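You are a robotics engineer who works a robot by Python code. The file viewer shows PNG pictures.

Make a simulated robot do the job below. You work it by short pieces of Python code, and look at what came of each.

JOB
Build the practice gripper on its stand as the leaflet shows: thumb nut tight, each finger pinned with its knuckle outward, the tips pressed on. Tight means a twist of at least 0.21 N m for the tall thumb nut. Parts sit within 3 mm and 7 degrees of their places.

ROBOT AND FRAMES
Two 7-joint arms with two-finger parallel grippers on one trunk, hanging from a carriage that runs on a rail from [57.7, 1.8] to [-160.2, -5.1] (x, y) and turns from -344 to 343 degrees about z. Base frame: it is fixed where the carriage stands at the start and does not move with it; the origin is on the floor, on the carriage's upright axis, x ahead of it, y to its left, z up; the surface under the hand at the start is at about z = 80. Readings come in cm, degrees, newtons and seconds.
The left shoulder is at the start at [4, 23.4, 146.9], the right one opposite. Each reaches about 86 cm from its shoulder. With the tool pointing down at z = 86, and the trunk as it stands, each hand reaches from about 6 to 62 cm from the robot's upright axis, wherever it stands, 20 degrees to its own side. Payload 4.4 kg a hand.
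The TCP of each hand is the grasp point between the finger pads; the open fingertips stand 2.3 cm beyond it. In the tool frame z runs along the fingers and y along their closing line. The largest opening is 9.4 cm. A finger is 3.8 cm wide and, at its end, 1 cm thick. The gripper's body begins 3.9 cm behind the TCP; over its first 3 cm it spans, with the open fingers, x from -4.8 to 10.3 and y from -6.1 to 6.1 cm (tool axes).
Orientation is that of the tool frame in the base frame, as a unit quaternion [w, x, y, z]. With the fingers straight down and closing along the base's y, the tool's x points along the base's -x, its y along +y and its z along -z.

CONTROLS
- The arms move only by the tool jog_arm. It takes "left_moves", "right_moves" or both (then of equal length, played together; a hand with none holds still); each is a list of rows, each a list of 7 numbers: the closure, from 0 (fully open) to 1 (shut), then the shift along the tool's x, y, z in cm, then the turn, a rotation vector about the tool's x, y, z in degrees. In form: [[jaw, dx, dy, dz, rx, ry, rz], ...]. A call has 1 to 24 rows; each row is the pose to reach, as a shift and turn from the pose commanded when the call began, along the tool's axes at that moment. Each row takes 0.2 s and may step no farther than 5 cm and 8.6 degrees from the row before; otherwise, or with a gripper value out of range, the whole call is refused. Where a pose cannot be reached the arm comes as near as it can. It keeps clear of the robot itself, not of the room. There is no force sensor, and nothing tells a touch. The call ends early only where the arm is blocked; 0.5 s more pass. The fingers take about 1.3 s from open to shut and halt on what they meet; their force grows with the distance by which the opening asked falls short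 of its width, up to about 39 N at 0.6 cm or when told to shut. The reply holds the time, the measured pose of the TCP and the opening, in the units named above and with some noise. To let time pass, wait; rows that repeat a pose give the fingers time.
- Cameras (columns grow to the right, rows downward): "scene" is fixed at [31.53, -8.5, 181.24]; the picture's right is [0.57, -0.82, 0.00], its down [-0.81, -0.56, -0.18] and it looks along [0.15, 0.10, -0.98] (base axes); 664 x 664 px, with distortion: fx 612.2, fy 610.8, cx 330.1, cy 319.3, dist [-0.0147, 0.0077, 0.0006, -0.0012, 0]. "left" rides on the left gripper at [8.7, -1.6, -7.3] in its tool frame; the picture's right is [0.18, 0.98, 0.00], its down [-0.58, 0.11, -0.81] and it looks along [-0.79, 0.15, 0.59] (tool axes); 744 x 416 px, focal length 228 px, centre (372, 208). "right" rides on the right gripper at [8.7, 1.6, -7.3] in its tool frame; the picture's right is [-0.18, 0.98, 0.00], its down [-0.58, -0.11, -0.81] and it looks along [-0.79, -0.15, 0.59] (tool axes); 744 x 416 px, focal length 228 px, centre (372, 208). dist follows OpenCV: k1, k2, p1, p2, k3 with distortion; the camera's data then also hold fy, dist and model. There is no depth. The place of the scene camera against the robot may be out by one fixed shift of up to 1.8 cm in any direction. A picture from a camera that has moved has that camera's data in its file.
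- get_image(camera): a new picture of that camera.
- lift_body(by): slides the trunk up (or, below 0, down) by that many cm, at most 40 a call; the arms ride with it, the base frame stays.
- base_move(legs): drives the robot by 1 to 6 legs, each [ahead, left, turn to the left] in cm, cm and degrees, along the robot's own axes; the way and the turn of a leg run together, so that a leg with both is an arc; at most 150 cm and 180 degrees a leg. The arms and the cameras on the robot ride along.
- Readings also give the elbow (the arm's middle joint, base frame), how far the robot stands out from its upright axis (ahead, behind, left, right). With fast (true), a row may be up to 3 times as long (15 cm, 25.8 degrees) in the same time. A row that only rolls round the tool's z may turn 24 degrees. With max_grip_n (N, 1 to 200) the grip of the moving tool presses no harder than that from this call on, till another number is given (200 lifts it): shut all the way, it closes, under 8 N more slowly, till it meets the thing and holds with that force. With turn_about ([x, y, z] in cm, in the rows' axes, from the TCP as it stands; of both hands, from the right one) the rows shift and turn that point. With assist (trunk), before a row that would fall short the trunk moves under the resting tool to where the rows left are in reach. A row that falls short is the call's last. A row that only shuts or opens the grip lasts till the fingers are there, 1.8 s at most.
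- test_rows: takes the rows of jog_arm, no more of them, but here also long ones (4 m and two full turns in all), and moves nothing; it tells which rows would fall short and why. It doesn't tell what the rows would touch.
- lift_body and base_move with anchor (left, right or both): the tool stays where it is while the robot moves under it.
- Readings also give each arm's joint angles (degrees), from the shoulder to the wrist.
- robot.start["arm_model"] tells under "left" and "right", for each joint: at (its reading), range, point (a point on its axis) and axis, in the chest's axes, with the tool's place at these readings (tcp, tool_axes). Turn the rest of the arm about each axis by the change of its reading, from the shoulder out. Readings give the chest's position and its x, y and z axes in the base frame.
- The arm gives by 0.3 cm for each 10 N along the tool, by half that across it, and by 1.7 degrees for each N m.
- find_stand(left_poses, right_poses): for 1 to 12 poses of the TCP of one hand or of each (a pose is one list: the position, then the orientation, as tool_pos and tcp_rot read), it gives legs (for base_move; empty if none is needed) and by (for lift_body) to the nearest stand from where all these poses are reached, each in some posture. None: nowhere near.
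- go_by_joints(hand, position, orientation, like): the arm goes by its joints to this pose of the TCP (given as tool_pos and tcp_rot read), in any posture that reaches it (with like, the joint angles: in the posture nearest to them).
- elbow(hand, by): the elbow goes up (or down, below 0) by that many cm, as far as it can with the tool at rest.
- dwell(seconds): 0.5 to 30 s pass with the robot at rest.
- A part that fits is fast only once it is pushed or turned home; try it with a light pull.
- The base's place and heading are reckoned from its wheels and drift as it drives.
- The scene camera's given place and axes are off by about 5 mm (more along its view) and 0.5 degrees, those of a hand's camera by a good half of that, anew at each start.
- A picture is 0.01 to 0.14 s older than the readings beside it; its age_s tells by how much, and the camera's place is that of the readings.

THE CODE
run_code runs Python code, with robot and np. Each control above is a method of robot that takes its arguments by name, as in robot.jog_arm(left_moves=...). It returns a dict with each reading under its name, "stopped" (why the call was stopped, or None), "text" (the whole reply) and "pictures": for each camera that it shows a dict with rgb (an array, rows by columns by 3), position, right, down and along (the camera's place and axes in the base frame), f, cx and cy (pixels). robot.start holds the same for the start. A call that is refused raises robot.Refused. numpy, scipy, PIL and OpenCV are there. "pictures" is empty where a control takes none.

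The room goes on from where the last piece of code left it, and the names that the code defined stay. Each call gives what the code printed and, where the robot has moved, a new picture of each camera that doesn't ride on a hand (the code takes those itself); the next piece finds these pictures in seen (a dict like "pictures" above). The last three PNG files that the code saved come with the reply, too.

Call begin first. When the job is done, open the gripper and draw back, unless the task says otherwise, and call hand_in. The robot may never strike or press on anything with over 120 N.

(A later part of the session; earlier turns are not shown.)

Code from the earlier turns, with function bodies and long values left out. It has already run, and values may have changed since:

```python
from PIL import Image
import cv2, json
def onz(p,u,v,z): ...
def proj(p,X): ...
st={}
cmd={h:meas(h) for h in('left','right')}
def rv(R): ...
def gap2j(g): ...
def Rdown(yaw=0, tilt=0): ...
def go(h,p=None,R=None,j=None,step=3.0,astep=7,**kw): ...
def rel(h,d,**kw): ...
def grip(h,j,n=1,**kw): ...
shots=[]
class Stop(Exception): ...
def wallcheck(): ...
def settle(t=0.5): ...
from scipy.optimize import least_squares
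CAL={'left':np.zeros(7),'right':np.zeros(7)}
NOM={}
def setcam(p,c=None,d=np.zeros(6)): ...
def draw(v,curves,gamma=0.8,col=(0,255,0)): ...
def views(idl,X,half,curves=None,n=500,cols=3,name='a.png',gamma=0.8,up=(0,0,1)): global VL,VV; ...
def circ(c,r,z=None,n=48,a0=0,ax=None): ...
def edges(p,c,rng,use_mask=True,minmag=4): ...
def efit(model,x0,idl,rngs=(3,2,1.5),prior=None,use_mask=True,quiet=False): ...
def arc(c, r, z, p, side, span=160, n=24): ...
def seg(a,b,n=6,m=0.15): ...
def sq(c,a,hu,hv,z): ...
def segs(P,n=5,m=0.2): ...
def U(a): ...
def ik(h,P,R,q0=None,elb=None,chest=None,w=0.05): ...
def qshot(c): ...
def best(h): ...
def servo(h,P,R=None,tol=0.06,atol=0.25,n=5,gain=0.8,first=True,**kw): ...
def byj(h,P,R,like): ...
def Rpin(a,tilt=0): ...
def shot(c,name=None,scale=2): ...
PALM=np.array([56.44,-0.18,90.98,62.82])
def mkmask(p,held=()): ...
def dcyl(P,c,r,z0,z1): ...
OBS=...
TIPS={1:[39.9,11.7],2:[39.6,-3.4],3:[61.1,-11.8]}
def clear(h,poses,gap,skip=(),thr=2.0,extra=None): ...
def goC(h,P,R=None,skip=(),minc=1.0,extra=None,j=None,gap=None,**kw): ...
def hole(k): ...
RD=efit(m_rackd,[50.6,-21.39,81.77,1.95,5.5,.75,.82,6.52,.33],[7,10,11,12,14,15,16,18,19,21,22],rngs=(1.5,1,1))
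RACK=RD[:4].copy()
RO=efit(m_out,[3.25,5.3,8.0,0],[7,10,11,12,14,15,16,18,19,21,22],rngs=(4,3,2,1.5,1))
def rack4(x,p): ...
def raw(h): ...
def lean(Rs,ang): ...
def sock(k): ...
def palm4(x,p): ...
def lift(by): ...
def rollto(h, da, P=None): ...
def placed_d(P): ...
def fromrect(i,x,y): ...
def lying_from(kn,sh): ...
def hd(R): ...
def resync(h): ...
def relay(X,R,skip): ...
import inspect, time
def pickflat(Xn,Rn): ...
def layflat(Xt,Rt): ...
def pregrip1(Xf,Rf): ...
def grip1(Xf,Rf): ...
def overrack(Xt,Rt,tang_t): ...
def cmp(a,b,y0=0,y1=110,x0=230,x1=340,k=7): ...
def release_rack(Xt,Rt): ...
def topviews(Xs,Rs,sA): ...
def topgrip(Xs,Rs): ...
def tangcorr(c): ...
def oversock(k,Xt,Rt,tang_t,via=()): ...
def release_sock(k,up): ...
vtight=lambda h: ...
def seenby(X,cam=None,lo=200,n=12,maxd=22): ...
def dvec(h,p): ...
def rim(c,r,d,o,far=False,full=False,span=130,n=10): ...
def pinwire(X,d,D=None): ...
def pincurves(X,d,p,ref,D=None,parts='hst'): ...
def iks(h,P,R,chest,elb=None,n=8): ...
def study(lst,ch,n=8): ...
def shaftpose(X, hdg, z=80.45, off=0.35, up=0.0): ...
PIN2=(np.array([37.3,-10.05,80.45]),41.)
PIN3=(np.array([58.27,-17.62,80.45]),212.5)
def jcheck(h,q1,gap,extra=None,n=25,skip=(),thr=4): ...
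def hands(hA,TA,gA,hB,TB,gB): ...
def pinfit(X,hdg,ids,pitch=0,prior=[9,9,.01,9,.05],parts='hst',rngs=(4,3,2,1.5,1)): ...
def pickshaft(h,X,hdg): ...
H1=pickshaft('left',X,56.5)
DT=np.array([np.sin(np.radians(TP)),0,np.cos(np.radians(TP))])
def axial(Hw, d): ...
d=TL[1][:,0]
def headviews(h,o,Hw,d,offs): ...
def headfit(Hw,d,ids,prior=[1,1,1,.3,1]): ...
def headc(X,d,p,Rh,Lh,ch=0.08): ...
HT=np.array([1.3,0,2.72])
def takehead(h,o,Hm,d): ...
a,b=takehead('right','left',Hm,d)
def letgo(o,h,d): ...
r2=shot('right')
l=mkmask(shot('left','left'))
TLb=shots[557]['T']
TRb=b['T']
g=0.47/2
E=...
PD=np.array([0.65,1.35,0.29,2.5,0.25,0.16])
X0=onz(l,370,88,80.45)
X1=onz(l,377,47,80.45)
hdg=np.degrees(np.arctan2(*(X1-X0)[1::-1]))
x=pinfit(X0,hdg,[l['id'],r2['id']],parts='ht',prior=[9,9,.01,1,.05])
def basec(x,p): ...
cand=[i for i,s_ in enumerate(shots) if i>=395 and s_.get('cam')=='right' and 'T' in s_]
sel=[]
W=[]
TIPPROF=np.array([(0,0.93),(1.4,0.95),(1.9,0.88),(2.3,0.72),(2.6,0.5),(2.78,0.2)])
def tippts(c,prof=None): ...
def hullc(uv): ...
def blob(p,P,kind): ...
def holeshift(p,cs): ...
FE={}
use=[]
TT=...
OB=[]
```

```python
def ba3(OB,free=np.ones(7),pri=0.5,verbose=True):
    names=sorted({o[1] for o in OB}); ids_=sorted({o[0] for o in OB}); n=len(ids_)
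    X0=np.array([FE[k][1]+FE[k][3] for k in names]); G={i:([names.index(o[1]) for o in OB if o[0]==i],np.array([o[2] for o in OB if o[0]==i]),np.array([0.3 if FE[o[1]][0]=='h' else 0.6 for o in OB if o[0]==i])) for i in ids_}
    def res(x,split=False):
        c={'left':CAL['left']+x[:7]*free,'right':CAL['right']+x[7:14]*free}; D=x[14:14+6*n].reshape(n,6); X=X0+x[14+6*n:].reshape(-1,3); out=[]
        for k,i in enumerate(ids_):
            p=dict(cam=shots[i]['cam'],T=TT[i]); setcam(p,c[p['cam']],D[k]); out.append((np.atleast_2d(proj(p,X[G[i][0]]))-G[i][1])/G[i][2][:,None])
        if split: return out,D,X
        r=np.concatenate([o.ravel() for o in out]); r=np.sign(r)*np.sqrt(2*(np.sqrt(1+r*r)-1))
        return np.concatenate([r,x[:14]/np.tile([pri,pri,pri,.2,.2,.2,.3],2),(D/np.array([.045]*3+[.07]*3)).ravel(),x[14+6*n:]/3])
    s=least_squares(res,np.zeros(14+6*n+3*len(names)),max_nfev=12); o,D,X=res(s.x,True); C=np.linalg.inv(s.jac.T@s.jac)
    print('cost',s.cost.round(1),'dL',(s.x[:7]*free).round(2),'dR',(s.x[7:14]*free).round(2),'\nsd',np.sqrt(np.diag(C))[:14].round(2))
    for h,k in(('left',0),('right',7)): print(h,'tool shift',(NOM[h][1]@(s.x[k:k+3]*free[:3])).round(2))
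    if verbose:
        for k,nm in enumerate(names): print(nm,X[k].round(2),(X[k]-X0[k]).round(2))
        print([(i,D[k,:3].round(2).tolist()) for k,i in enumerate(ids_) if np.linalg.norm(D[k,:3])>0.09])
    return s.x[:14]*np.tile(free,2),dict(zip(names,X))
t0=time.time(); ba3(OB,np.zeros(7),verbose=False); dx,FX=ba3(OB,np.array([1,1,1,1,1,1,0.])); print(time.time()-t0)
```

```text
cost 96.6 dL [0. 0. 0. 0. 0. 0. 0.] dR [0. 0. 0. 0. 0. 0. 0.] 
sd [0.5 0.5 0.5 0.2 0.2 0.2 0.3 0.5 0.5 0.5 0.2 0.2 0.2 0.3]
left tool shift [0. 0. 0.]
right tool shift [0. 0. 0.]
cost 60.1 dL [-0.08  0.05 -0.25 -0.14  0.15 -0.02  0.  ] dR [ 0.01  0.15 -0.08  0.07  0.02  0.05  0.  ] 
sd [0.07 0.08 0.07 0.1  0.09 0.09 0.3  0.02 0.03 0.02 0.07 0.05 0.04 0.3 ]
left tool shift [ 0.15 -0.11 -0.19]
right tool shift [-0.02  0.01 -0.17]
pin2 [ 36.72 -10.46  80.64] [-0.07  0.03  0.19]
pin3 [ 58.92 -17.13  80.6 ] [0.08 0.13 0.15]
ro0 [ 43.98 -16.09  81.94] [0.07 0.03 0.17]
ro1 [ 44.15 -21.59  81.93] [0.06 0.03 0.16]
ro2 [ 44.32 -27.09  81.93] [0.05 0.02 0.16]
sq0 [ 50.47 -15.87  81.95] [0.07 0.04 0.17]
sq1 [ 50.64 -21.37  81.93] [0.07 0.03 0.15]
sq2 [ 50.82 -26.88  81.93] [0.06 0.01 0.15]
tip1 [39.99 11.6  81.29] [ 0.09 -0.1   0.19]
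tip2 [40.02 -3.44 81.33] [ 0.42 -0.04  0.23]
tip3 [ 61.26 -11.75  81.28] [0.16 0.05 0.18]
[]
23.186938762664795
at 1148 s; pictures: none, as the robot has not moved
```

```python
CAL0={k:v.copy() for k,v in CAL.items()}; PALM0=PALM.copy()
CAL['left']=CAL['left']+dx[:7]; CAL['right']=CAL['right']+dx[7:14]
ZT=79.97; DZ=np.array([0,0,0.17])
for k in list(OBS):
    if k!='placed': OBS[k]=(lambda f:(lambda P:f(P-DZ)))(OBS[k])
RACK[:3]+=[0.06,0.03,0.16]; PALM[2]+=0.17
for s_ in shots:
    if 'T' in s_:
        if 'T0' in s_: s_['T']=s_['T0']
        setcam(s_)
        for k in [k for k in s_ if isinstance(k,tuple)]: del s_[k]
ids=[441,445,455,468,509,521,532,542,544,545,547,563]
for i in ids:
    if 'mask' not in shots[i]: mkmask(shots[i])
x=efit(palm4,PALM,ids,rngs=(3,2,1.5,1)); print(x-PALM0); PALM[:]=x
TL=shots[550]['T']; xp=pinfit(np.array([42.13,6.13,ZT+.65]),56.5,[546,547,548],parts='ht',prior=[9,9,.01,.3,.05]); P,R=shots[549]['T']; H1=R.T@(xp[:3]-P); print('H1',H1.round(2)); H1[1]=0
TLb=shots[557]['T']; g=.47/2; E=[TLb[0]+seg([-1.8,s*g,2.2],[-1.8,s*g,-1],4,0)@TLb[1].T for s in(1,-1)]+[TLb[0]+seg([-1.8,-1.3,2.2],[-1.8,1.3,2.2],4,0)@TLb[1].T]
views([551,552,553,554,555],TLb[0]+TLb[1]@H1,2.5,E+pinwire(TLb[0]+TLb[1]@H1,TLb[1][:,0]),n=380,cols=5,gamma=0.6,name='b.png')
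xq=pinfit(np.array([43.7,9.75,ZT+.65]),50.5,[563,562],parts='ht',prior=[9,9,.1,1,.05])
views([563,562,561,559],xq[:3],3,pinwire(xq[:3],dvec(xq[3],xq[4])),n=450,cols=4)
```

```text
fit [56.462 -0.148 91.135 59.3  ] n 262 med 0.64
[ 0.02239439  0.03163259  0.1554451  -0.25540647]
fit [42.119  6.207 80.621 58.544  0.005] n 82 med 0.27
H1 [-2.05 -0.08  1.7 ]
fit [43.784  9.864 80.735 50.062  0.001] n 63 med 0.18
at 1148 s; pictures: b.png, a.png
```

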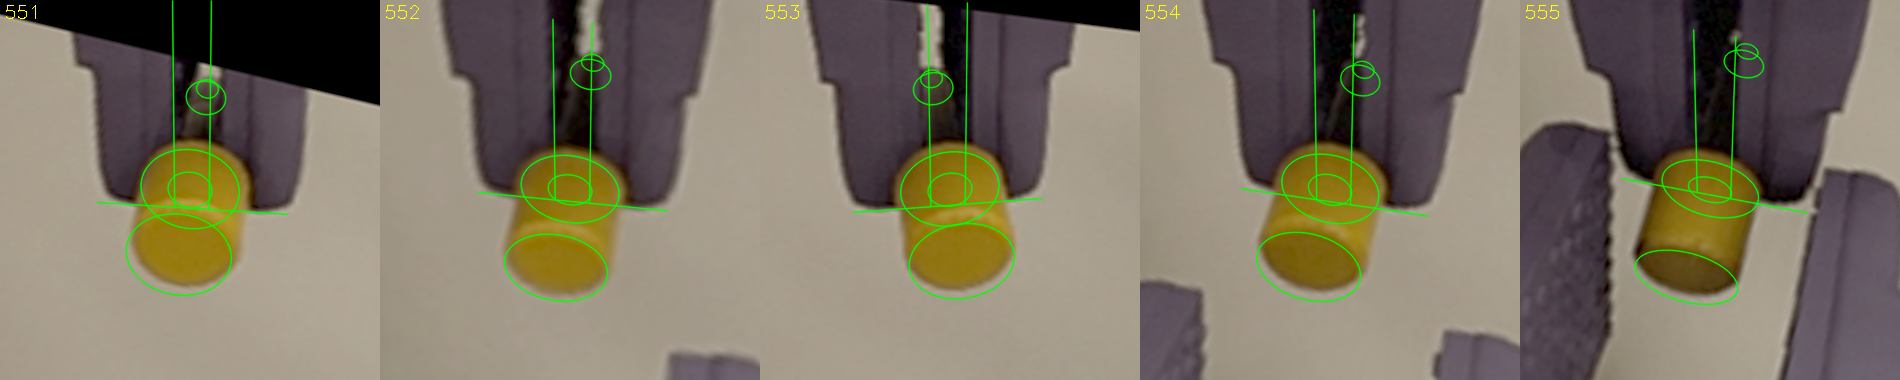

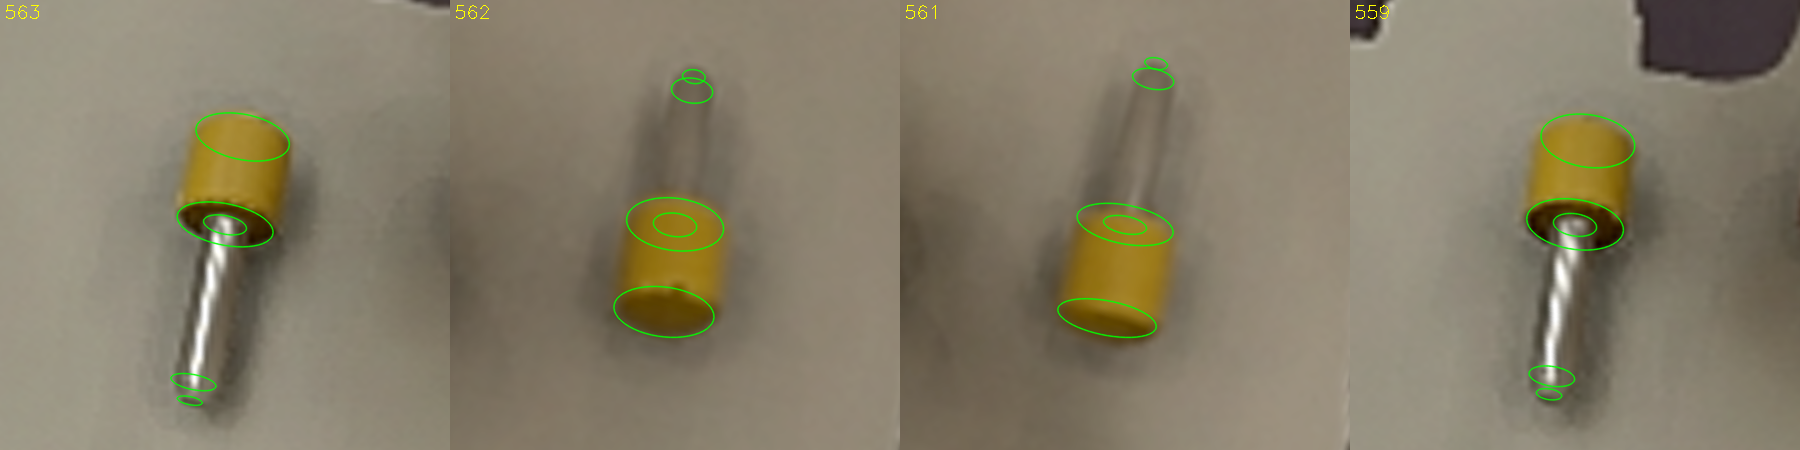

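```python
TIPS={k:FX['tip%d'%k]*[1,1,0]+[0,0,ZT] for k in(1,2,3)}
for k in(1,2,3): OBS['tip%d'%k]=(lambda c:(lambda P:dcyl(P,c,1.0,79.9,82.8)))(TIPS[k])
ZP=ZT+0.66
def shaftpose(X,hdg,off=0.65):
    return np.r_[X[:2],ZT+0.15+2.3]+U(hdg)*(1.8+off),Rdown(hdg+180)
def pickshaft(h,X,hdg):
    Pg,Rg=shaftpose(X,hdg)
    servo(h,Pg+[0,0,0.9],Rg,tol=0.08,step=1.0,n=2); go(h,cmd[h][0]-[0,0,0.8],step=0.4,quiet=True); servo(h,Pg+[0,0,.02],Rg,tol=0.08,n=2,first=False); a=mkmask(qshot(h))
    grip(h,gap2j(1.2),n=2,max_grip_n=8); settle(); grip(h,1.0,max_grip_n=8); settle(); grip(h,1.0,n=2,max_grip_n=20); settle(); b=mkmask(qshot(h))
    P,R=b['T']; H=R.T@(np.r_[X[:2],ZP]-P); H[1]=0; print('head face in tool',H.round(2),'gap',st[h+'_finger_gap']); assert 0.35<st[h+'_finger_gap']<0.65
    rel(h,[0,0,1.0],step=0.5,quiet=True); rel(h,[0,0,2.5],step=1); settle(); c=mkmask(shot(h))
    A=[cv2.resize((255*(x['rgb'][90:250,310:430]/255.)**0.6).astype(np.uint8),None,fx=5,fy=5,interpolation=cv2.INTER_CUBIC) for x in(a,b,c)]
    Image.fromarray(np.hstack(A)).save('b.png'); return H
resync('right'); goC('right',cmd['right'][0]-2.5*d,j=gap2j(2.6))
resync('left'); Pg,Rg=shaftpose(xq[:3],xq[3]); print(clear('left',[(Pg,Rg)],2.4,thr=3),hands('left',(Pg,Rg),2.4,'right',cmd['right'],2.6))
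goC('left',Pg+[0,0,3.5],Rg); settle(); b=mkmask(qshot('left')); r=mkmask(qshot('right'))
xq=pinfit(np.r_[xq[:2],ZP],xq[3],[b['id'],r['id']],parts='ht',prior=[9,9,.02,.5,.05])
views([b['id'],r['id']],xq[:3],3,pinwire(xq[:3],dvec(xq[3],xq[4])),n=450,cols=4)
H1=pickshaft('left',xq[:3],xq[3])
```

```text
right at [36.82  1.64 89.79] err [ 0.01 -0.03 -0.04] rerr [-0.2  0.4  0.1] gap 3.07 q [26.4, 24.3, -125.1, 101.7, -68.5, -63.1, -74.6] elb [ 41. -36. 111.] cz 142.83
{('fing', 'table'): 0.1, ('fing', 'tip1'): 1.16, ('body', 'tip1'): 2.92} {('body', 'fing'): 5.52}
clearance {('fing', 'tip1'): 1.68}
left at [45.12 11.66 86.17] err [-0.24 -0.08  0.25] rerr [-0.1 -0.1  0.3] gap 2.38 q [-18.7, 7.7, -28.6, 108.0, -2.4, -87.8, -100.3] elb [ 17.  28. 107.] cz 142.82
fit [43.732  9.804 80.686 48.752 -0.   ] n 63 med 0.21
left servo 2 at [45.42 11.71 83.22] res [-0.08 -0.06  0.1 ] [-0.   0.1  0.3] gap 2.38 q [-17.4, 7.6, -28.7, 101.9, -2.0, -83.0, -101.9] elb [ 18.  28. 107.]
left servo 2 at [45.33 11.7  82.31] res [ 0.02 -0.06  0.13] [ 0.1 -0.1  0.1] gap 2.38 q [-17.2, 7.5, -28.7, 100.1, -1.7, -81.5, -101.7] elb [ 18.  28. 106.]
left at [45.29 11.66 82.32] err [-0.06 -0.04  0.14] rerr [ 0.  -0.2 -0. ] gap 1.37 q [-17.2, 7.5, -28.8, 100.1, -1.8, -81.5, -101.6] elb [ 18.  28. 106.] cz 142.87
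left at [45.29 11.75 82.31] err [-0.06  0.05  0.12] rerr [ 0.1 -0.2  0.1] gap 0.49 q [-17.2, 7.6, -28.8, 100.1, -1.8, -81.5, -101.5] elb [ 18.  28. 106.] cz 142.87
left at [45.29 11.67 82.33] err [-0.06 -0.03  0.14] rerr [ 0.  -0.2  0.1] gap 0.49 q [-17.2, 7.5, -28.8, 100.1, -1.8, -81.5, -101.5] elb [ 18.  28. 106.] cz 142.87
head face in tool [-2.4   0.    1.69] gap 0.49
left at [45.19 11.68 85.71] err [-0.16 -0.03  0.03] rerr [-0.  -0.2 -0. ] gap 0.49 q [-18.1, 8.3, -29.2, 107.0, -1.7, -87.2, -101.2] elb [ 17.  28. 107.] cz 142.87
shot 568 left
at 1166 s; pictures: scene, a.png, b.png
```

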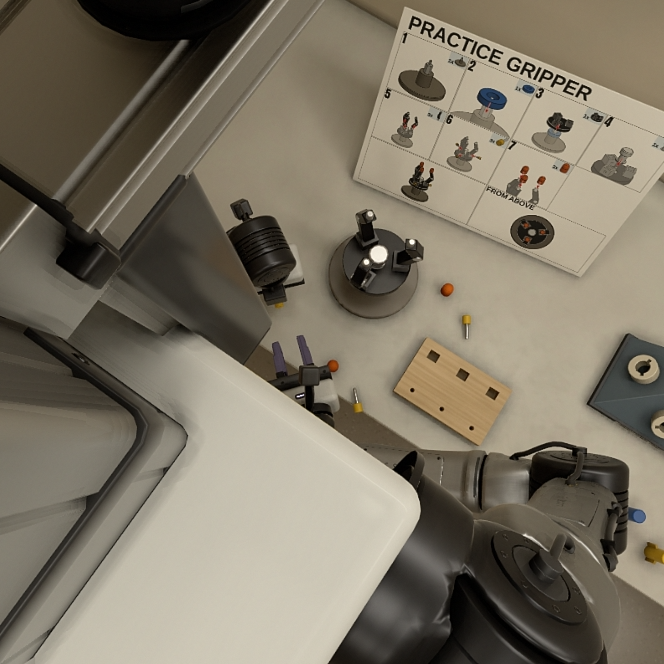

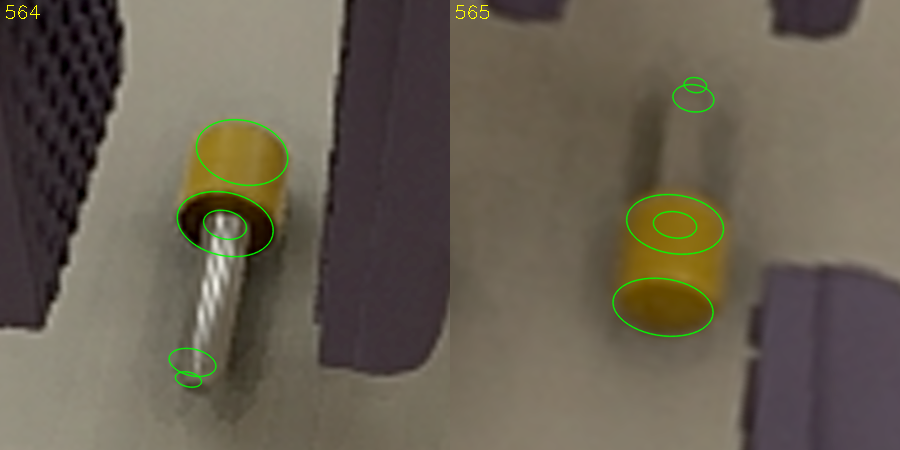

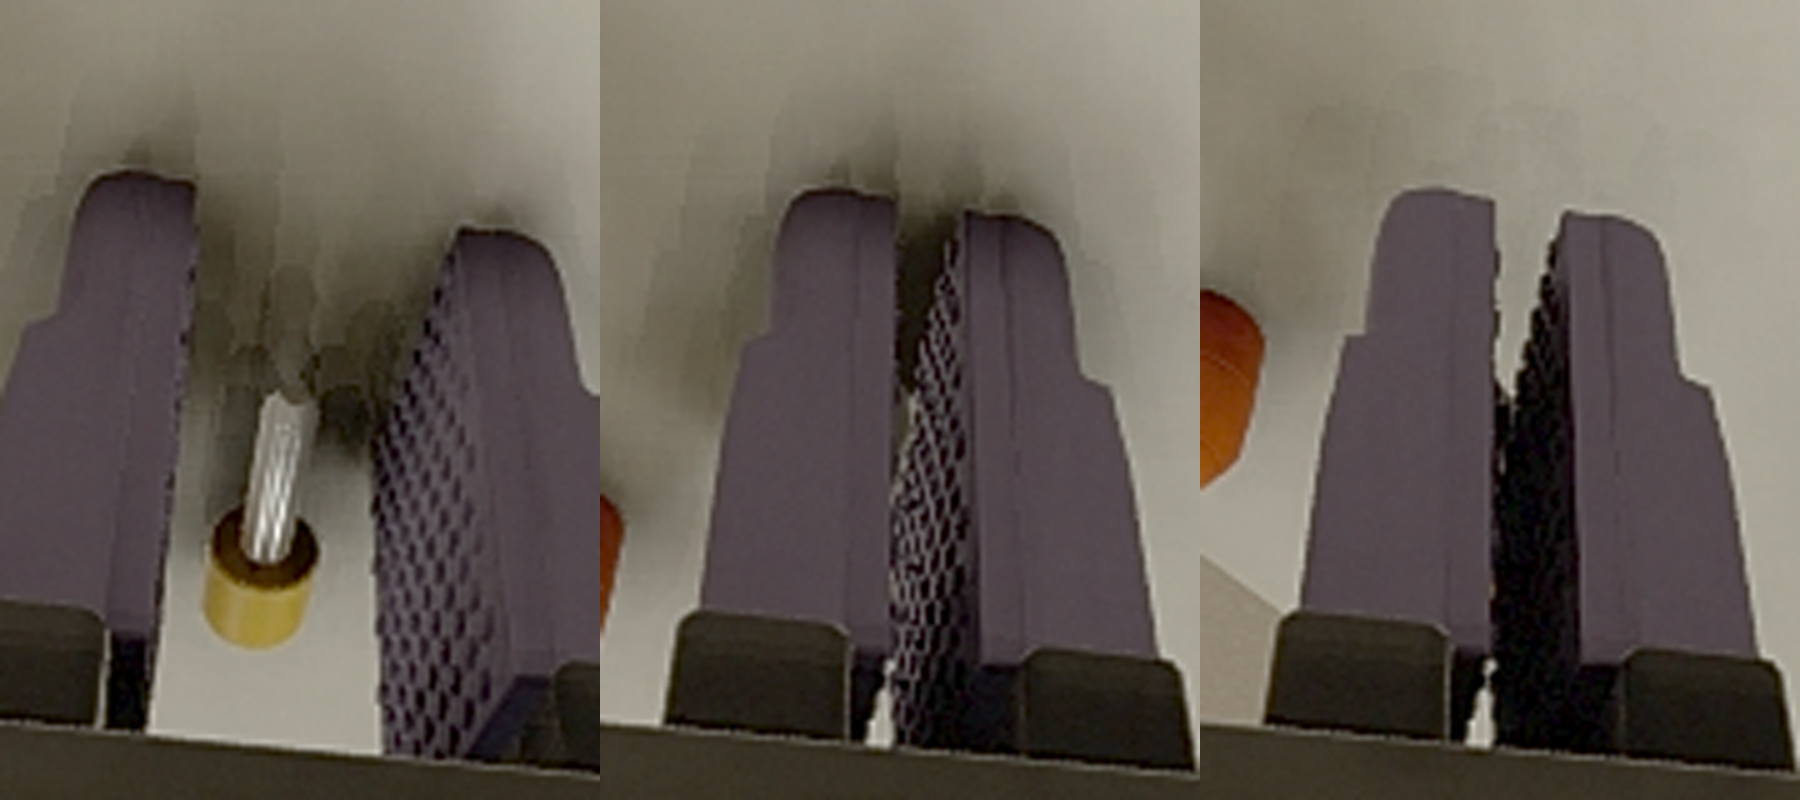

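```python
HT=np.array([1.3,0,2.65])
def headfit(Hw,d,ids,prior=[.12,.12,.12,.1,.1]):
    hdg=np.degrees(np.arctan2(d[1],d[0])); pit=np.degrees(np.arcsin(d[2]))
    x=efit(lambda x,p:headc(x[:3],dvec(x[3],x[4]),p,0.66,1.38),np.r_[Hw,hdg,pit],ids,rngs=(4,3,2,1.5,1),prior=np.array(prior)*0.3); print('shift',(x[:3]-Hw).round(2),'along',((x[:3]-Hw)@d).round(2),'angles',(x[3:]-[hdg,pit]).round(1))
    views(ids,x[:3],2.5,pinwire(x[:3],dvec(x[3],x[4])),n=420,cols=4,gamma=0.6,name='b.png'); return x[:3]
def tipgap(h,o):
    T=best(h); To=best(o); c=To[1].T@(T[0]+T[1]@np.array([2.0,0,2.3])-To[0]); print('upper corner in the other hand frame',c.round(2)); return -1.8-c[0]
resync('left'); Hw=np.array([43.5,8.3,87.2]); Rl=cmd['left'][1]; goC('left',Hw-Rl@H1,Rl); settle(); TL=best('left')
d=TL[1][:,0]; Hw=TL[0]+TL[1]@H1; Pr,Rr=axial(Hw,d); print('hands',hands('left',TL,0.5,'right',(Pr,Rr),2.6),clear('right',[(Pr,Rr),(Pr-5*d,Rr)],2.6,thr=4))
resync('right'); ids=headviews('right','left',Hw,d,[(5,3,0),(4,0,-2.0),(2.0,0,0)])
Hm=headfit(Hw,d,ids); assert np.linalg.norm(Hm-Hw)<0.3
Hm=(Hm+Hw)/2; a,b=takehead('right','left',Hm,d); print('tip gap',tipgap('right','left'))
```

```text
left at [45.28 10.26 88.9 ] err [0.19 0.15 0.02] rerr [0.1 0.  0.1] gap 0.49 q [-18.2, 6.6, -30.1, 112.0, -3.5, -93.0, -101.0] elb [ 17.  27. 107.] cz 142.9
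hands {('fing', 'fing'): 0.69, ('body', 'body'): 3.44, ('body', 'cam'): 3.47, ('wrist', 'cam'): 3.5, ('body', 'fing'): 3.76, ('fing', 'body'): 5.69} {('fing', 'tip1'): 2.44, ('body', 'tip2'): 2.8, ('fing', 'tip2'): 3.34, ('body', 'table'): 3.76}
right at [38.54  2.51 89.85] err [ 0.09  0.05 -0.06] rerr [-0.2 -0.1  0.1] gap 2.64 q [26.9, 23.4, -123.3, 101.0, -66.6, -62.7, -74.9] elb [ 41. -35. 111.] cz 142.9
right at [37.5   4.6  86.93] err [-0.1   0.07  0.02] rerr [-0.1 -0.1  0.1] gap 2.64 q [23.7, 19.0, -122.6, 92.9, -68.2, -62.1, -71.7] elb [ 40. -32. 109.] cz 142.9
right at [40.31  4.96 86.94] err [-0.11  0.24  0.03] rerr [-0.1 -0.1  0.1] gap 2.64 q [26.6, 18.6, -122.2, 92.4, -66.2, -60.3, -70.6] elb [ 41. -32. 110.] cz 142.87
fit [43.537  8.192 87.525 48.729 -0.083] n 94 med 0.32
shift [-0.14 -0.23  0.31] along -0.27 angles [0. 0.]
Traceback (most recent call last):
  File "code152", line 12, in <module>
    Hm=headfit(Hw,d,ids); assert np.linalg.norm(Hm-Hw)<0.3
                                 ^^^^^^^^^^^^^^^^^^^^^^^^^
AssertionError
at 1171 s; pictures: scene, b.png
```

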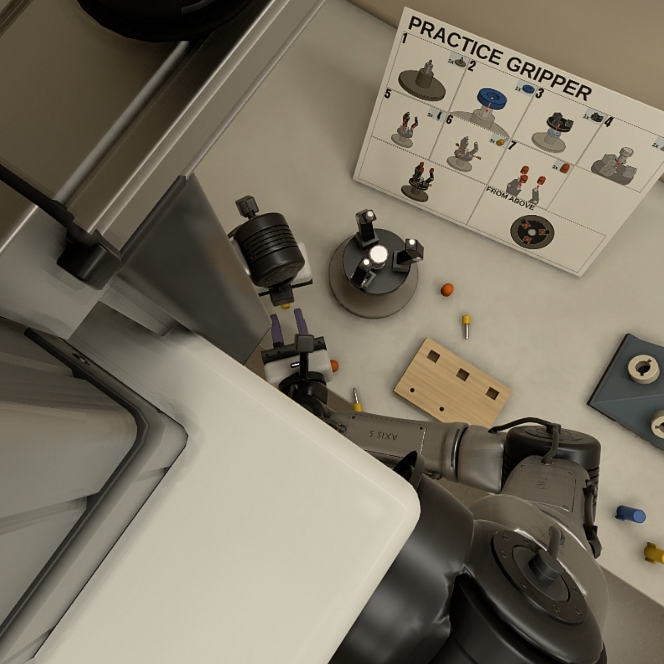

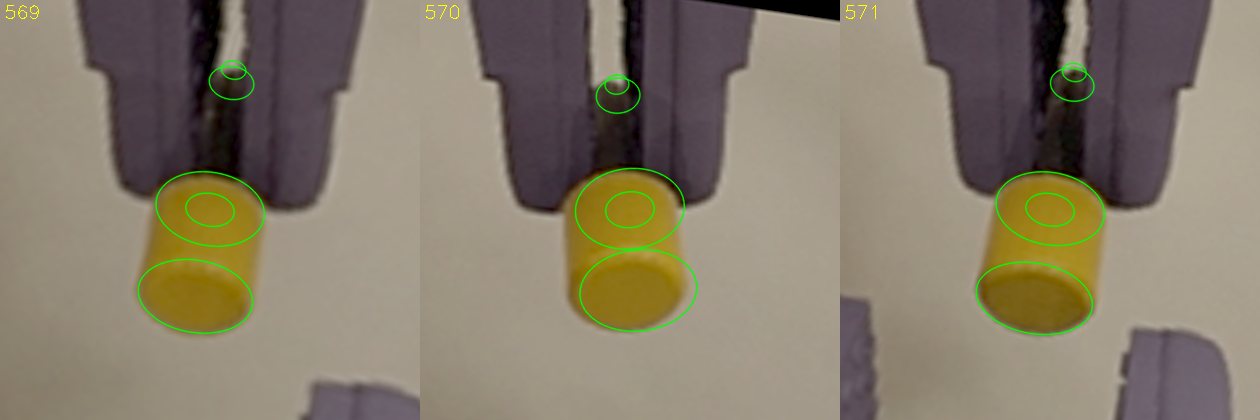

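```python
Hm=Hw.copy(); a,b=takehead('right','left',Hm,d); print('tip gap',tipgap('right','left'))
g0=st['right_finger_gap']
```

```text
right servo 3 at [41.04  5.5  86.93] res [ 0.05 -0.03 -0.02] [-0.2 -0.1 -0.1] gap 2.64 q [27.0, 18.1, -121.6, 91.8, -65.8, -59.4, -70.0] elb [ 41. -32. 110.]
right servo 3 at [41.66  6.26 86.96] res [ 0.08 -0.04 -0.06] [-0.3 -0.3 -0.1] gap 2.64 q [27.2, 17.2, -120.9, 91.1, -64.9, -58.7, -70.2] elb [ 42. -31. 110.]
right at [41.82  6.21 86.98] err [ 0.17 -0.13  0.19] rerr [ 0.2 -0.2 -0.1] gap 1.32 q [27.3, 17.3, -120.8, 91.1, -65.0, -58.7, -70.2] elb [ 42. -31. 110.] cz 142.87
right at [41.81  6.21 86.97] err [ 0.16 -0.13  0.17] rerr [ 0.2 -0.2 -0.1] gap 1.27 q [27.3, 17.3, -120.8, 91.1, -65.0, -58.7, -70.2] elb [ 42. -31. 110.] cz 142.87
gaps 0.49 1.27
upper corner in the other hand frame [-2.4   0.09  0.89]
tip gap 0.5988199263421115
at 1183 s; pictures: scene, a.png
```

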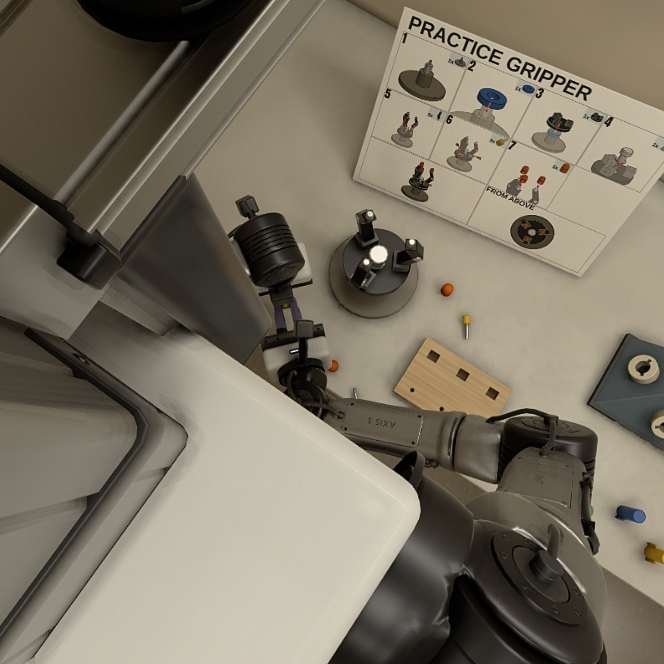

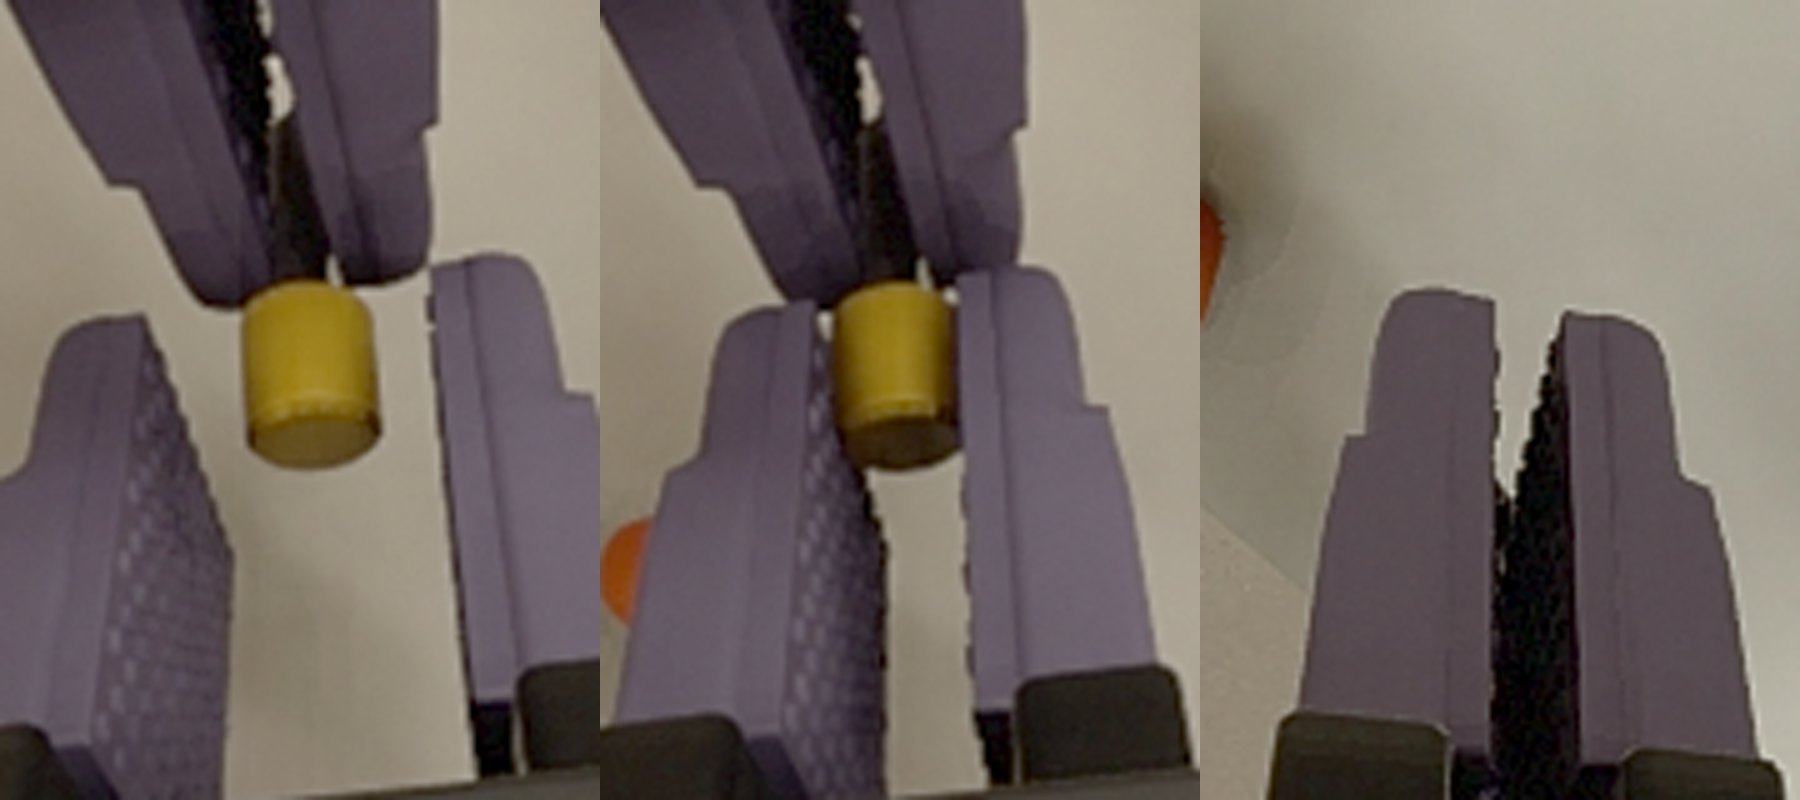

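```python
def letgo(o,h,d):
    g0=st[h+'_finger_gap']; grip(o,gap2j(1.0),n=3,max_grip_n=20); settle(); print('gaps',st[o+'_finger_gap'],g0,st[h+'_finger_gap'])
    if abs(st[h+'_finger_gap']-g0)>0.08: print('second hand disturbed'); raise Stop()
    grip(o,gap2j(3.0),n=3); grip(h,1.0,n=2,max_grip_n=30); settle(); l0=mkmask(qshot(o)); r0=mkmask(qshot(h))
    resync(h); rel(h,-0.6*d,quiet=True); rel(h,-3.4*d,step=1.2); settle()
    return mkmask(qshot(h)),mkmask(qshot(o)),l0,r0
Tb=b['T']; Hh=Tb[1].T@(Hm-Tb[0]); Hh[1]=0; Dh=Tb[1].T@d; Dh[1]=0; Dh/=np.linalg.norm(Dh); print(Hh.round(2),Dh.round(3),DT.round(3))
r,l,l0,r0=letgo('left','right',d); wallcheck()
P,R=r0['T']; views([r0['id'],l0['id']],P+R@(Hh+Dh*0.8),3,pinwire(P+R@Hh,R@Dh),n=600,gamma=0.6,name='b.png')
P,R=r['T']; views([r['id'],l['id']],P+R@(Hh+Dh*0.8),3,pinwire(P+R@Hh,R@Dh),n=600,gamma=0.6)
for P_,yaw,t in(((47,13,93.5),-90,40),((46,13,94),-75,35),((46,13,95),-70,30),((46,12,96),-65,25)):
    R_=Rdown(yaw,t); print(P_,yaw,t,ik('left',np.array(P_,float),R_,elb=(1,24)),(np.array(P_)+R_@[8.7,-1.6,-7.3]).round(1))
```

```text
[1.22 0.   2.64] [0.34 0.   0.94] [0.342 0.    0.94 ]
left at [45.32 10.2  88.98] err [0.23 0.1  0.09] rerr [ 0.1 -0.  -0.1] gap 0.99 q [-18.1, 6.6, -30.2, 112.1, -3.5, -93.2, -101.1] elb [ 17.  27. 106.] cz 142.87
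gaps 0.99 1.27 1.27
left at [45.23 10.2  88.95] err [0.14 0.1  0.06] rerr [ 0.1  0.1 -0.1] gap 2.97 q [-18.2, 6.6, -30.2, 112.1, -3.5, -93.2, -101.1] elb [ 17.  27. 106.] cz 142.87
right at [41.81  6.21 86.96] err [ 0.16 -0.13  0.17] rerr [ 0.2 -0.2 -0.1] gap 1.25 q [27.3, 17.3, -120.8, 91.1, -65.0, -58.7, -70.2] elb [ 42. -31. 110.] cz 142.87
right at [38.98  3.17 86.9 ] err [-0.2  -0.03 -0.07] rerr [0.1 0.  0. ] gap 1.25 q [26.0, 20.6, -123.6, 93.7, -68.4, -61.7, -69.2] elb [ 40. -33. 110.] cz 142.94
(47, 13, 93.5) -90 40 (array([-23.3,  -0.1,  -1.3, 116.4,  39.4, -91.7, -87.3]), 0.0, array([ 14.3,  24. , 107.3])) [45.4 24.4 93.5]
(46, 13, 94) -75 35 (array([-28.8,   0.1,  -4. , 121.9,  31.5, -82.2, -73.1]), 0.0, array([ 11. ,  24. , 108.6])) [41.5 23.5 95. ]
(46, 13, 95) -70 30 (array([-29.3,   0.3,  -6.8, 125.1,  24. , -82.8, -64.7]), 0.0, array([ 10.7,  24. , 108.7])) [40.7 23.  97. ]
(46, 12, 96) -65 25 (array([-28.7,   0.7, -11.7, 127.5,  15.4, -84.6, -54.6]), 0.0, array([ 11. ,  24. , 108.6])) [39.9 21.3 98.9]
at 1190 s; pictures: scene, b.png, a.png
```

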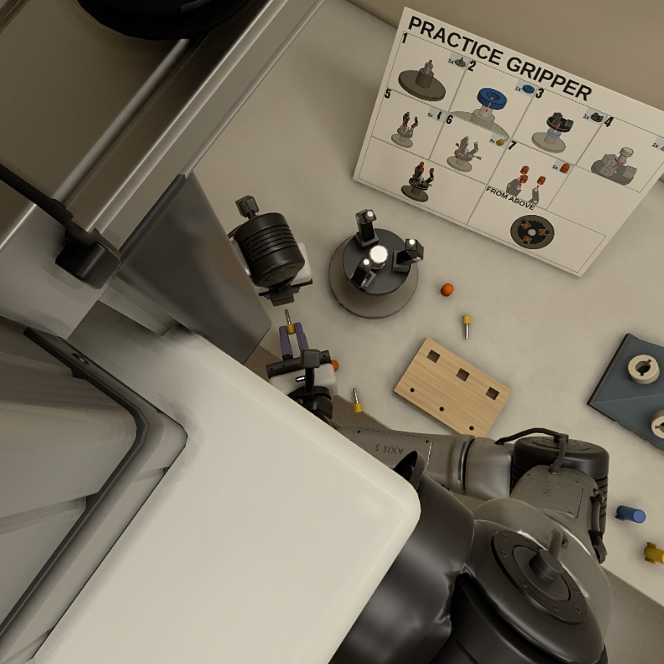

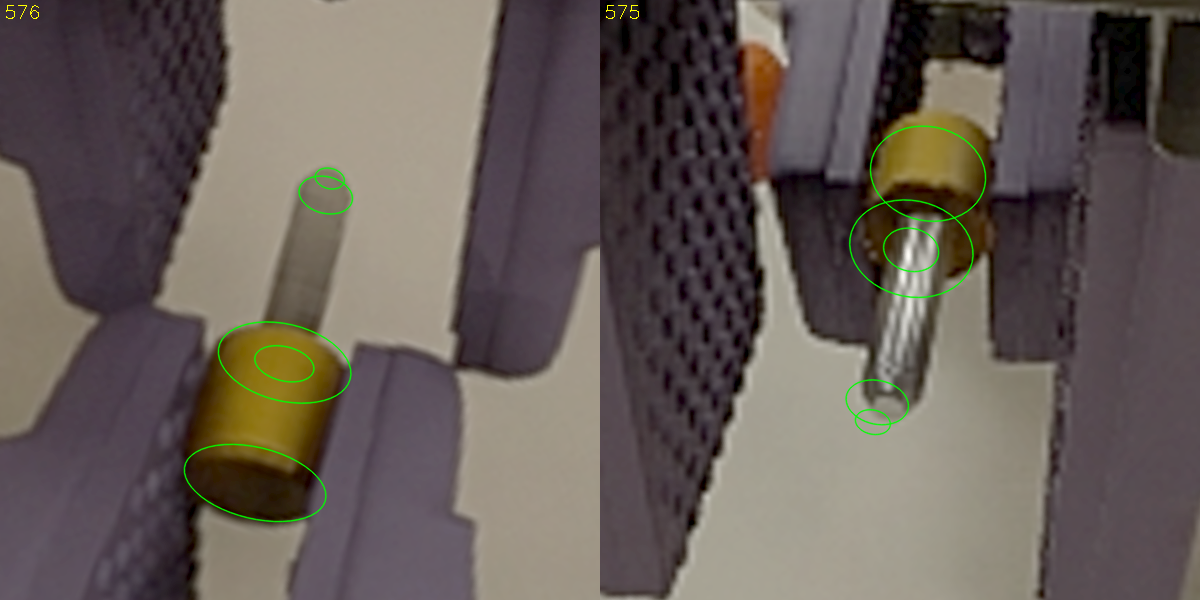

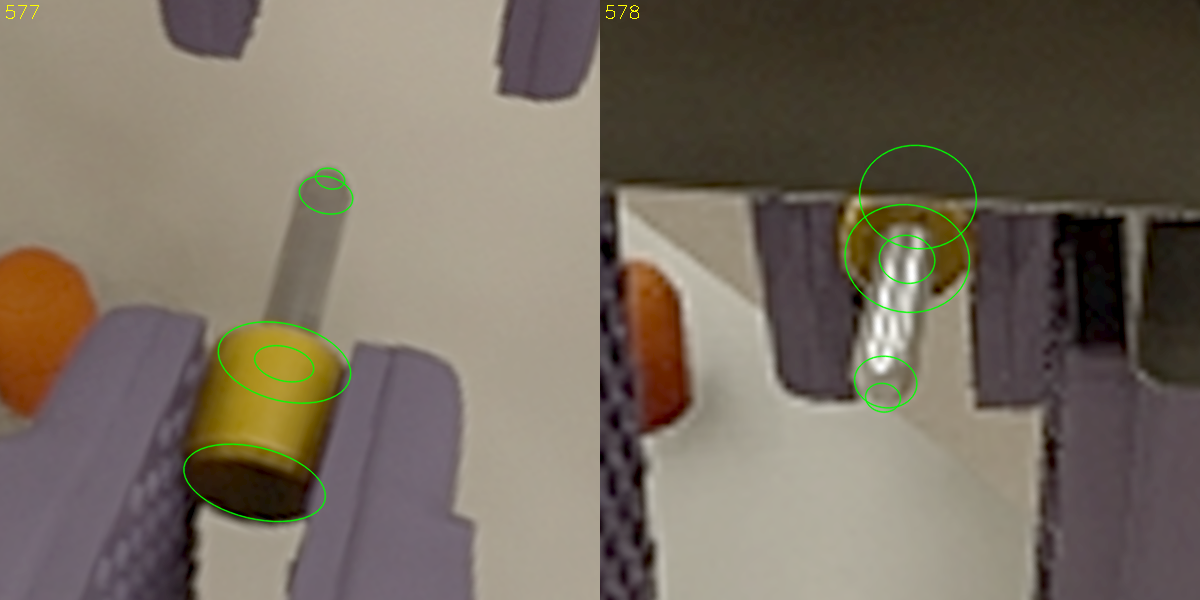

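```python
def holept(k): S,a=sock(k); return np.r_[PALM[:2],PALM[2]-1.08]+U(a)*4.835,-U(a),a
def pinpose(k,back,Hh,Dh):
    # tool pose with the pin tip 'back' in front of the hole, pin along the hole
    F,d,a=holept(k); t=np.degrees(np.arctan2(Dh[0],Dh[2])); R=Rpin(a,t); return F-d*back-R@(Hh+Dh*PD[3]),R
def pinpts(Hh,Dh): return np.vstack([c for c in pinwire(Hh,Dh)])
Po,Ro=np.array([50.5,11.5,93.]),Rdown(-90,40); Pi,Ri=pinpose(1,1.2,Hh,Dh); Pe,Re=pinpose(1,-2.5,Hh,Dh)
print(Pi.round(2),clear('left',[(Po,Ro)],9.4,thr=4),hands('left',(Po,Ro),9.4,'right',(Pe,Re),1.3),clear('right',[(Pe,Re)],1.3,thr=3))
resync('left'); goC('left',cmd['left'][0]+[0,0,3]); q,e,el=ik('left',Po,Ro,elb=(1,24)); print(q,e,el); ps,c,els=jcheck('left',q,3.0)
assert min(c.values(),default=9)>1.5
byj('left',Po,Ro,q); grip('left',0.0,n=2); wallcheck()
resync('right'); goC('right',cmd['right'][0]+[0,-1,3.0]); goC('right',Pi-3*holept(1)[1],Ri,extra=pinpts(Hh,Dh)); resync('right'); settle(); r1=mkmask(qshot('right')); l1=mkmask(qshot('left'))
servo('right',Pi,Ri,tol=0.08,step=1,n=3); r=mkmask(shot('right','right')); l=mkmask(shot('left','left'))
def sockwire(k):
    F,d,a=holept(k); S,_=sock(k); t=U(a+90); z=np.array([0,0,1.])
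    return [circ(F,0.32,ax=d),np.array([F+t*sx*1.34+z*sz for sx,sz in((1,1.08),(-1,1.08),(-1,-1.1),(1,-1.1),(1,1.08))]),sq(S*[1,1,0],a,1.245,1.34,S[2])]
def showpin(h,k,L,half=3.2,n=800,name='a.png',T=None):
    P,R=T or [x for x in L if x['cam']==h][-1]['T']; F,d,a=holept(k)
    views([x['id'] for x in L],F-d*1.0,half,pinwire(P+R@Hh,R@Dh)+sockwire(k),n=n,gamma=0.55,name=name)
showpin('right',1,[r,l])
```

```text
[45.03 -0.01 89.8 ] {('fing', 'placed'): 3.53} {('fing', 'body'): 3.75} {('fing', 'stand'): 0.01, ('fing', 'placed'): 0.32}
left at [45.38 10.15 92.01] err [ 0.1  -0.03  0.12] rerr [-0.   0.   0.1] gap 2.97 q [-17.9, 6.6, -30.6, 117.2, -3.5, -98.5, -100.9] elb [ 17.  27. 107.] cz 142.93
[-17.7   0.1  -3.9 111.6  38.8 -90.7 -84.8] 0.0 [ 17.9  24.  106.3]
elbow y 24.0 26.9 min z tcp 91.6 {('body', 'placed'): 3.92}
left at [50.54 11.38 92.93] err [ 0.04 -0.12 -0.07] rerr [-0.1 -0.   0.1] gap 2.97 q [-17.8, -1.5, -2.6, 111.6, 37.8, -91.8, -86.1] elb [ 18.  23. 106.] cz 142.93
left at [50.5  11.33 92.93] err [ 0.   -0.17 -0.07] rerr [-0.1 -0.1  0.3] gap 9.41 q [-17.9, -1.6, -2.6, 111.7, 37.7, -91.7, -86.0] elb [ 18.  23. 106.] cz 142.93
right at [39.05  2.22 90.07] err [0.03 0.1  0.13] rerr [-0.   0.2  0.1] gap 1.25 q [27.6, 24.0, -123.2, 101.7, -66.3, -62.2, -74.3] elb [ 41. -35. 111.] cz 142.93
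right at [42.02  0.13 89.97] err [-0.    0.1   0.17] rerr [-0.1  0.3  0.2] gap 1.25 q [10.8, 15.8, -103.7, 93.4, -60.3, -96.2, -72.4] elb [ 33. -30. 107.] cz 142.98
right servo 3 at [45.04  0.02 89.79] res [-0.01 -0.03  0.01] [-0.2  0.2  0.2] gap 1.25 q [12.8, 16.0, -101.6, 92.6, -58.7, -93.7, -72.1] elb [ 34. -30. 107.]
shot 581 right
shot 582 left
at 1201 s; pictures: scene, right.png, left.png, a.png
```

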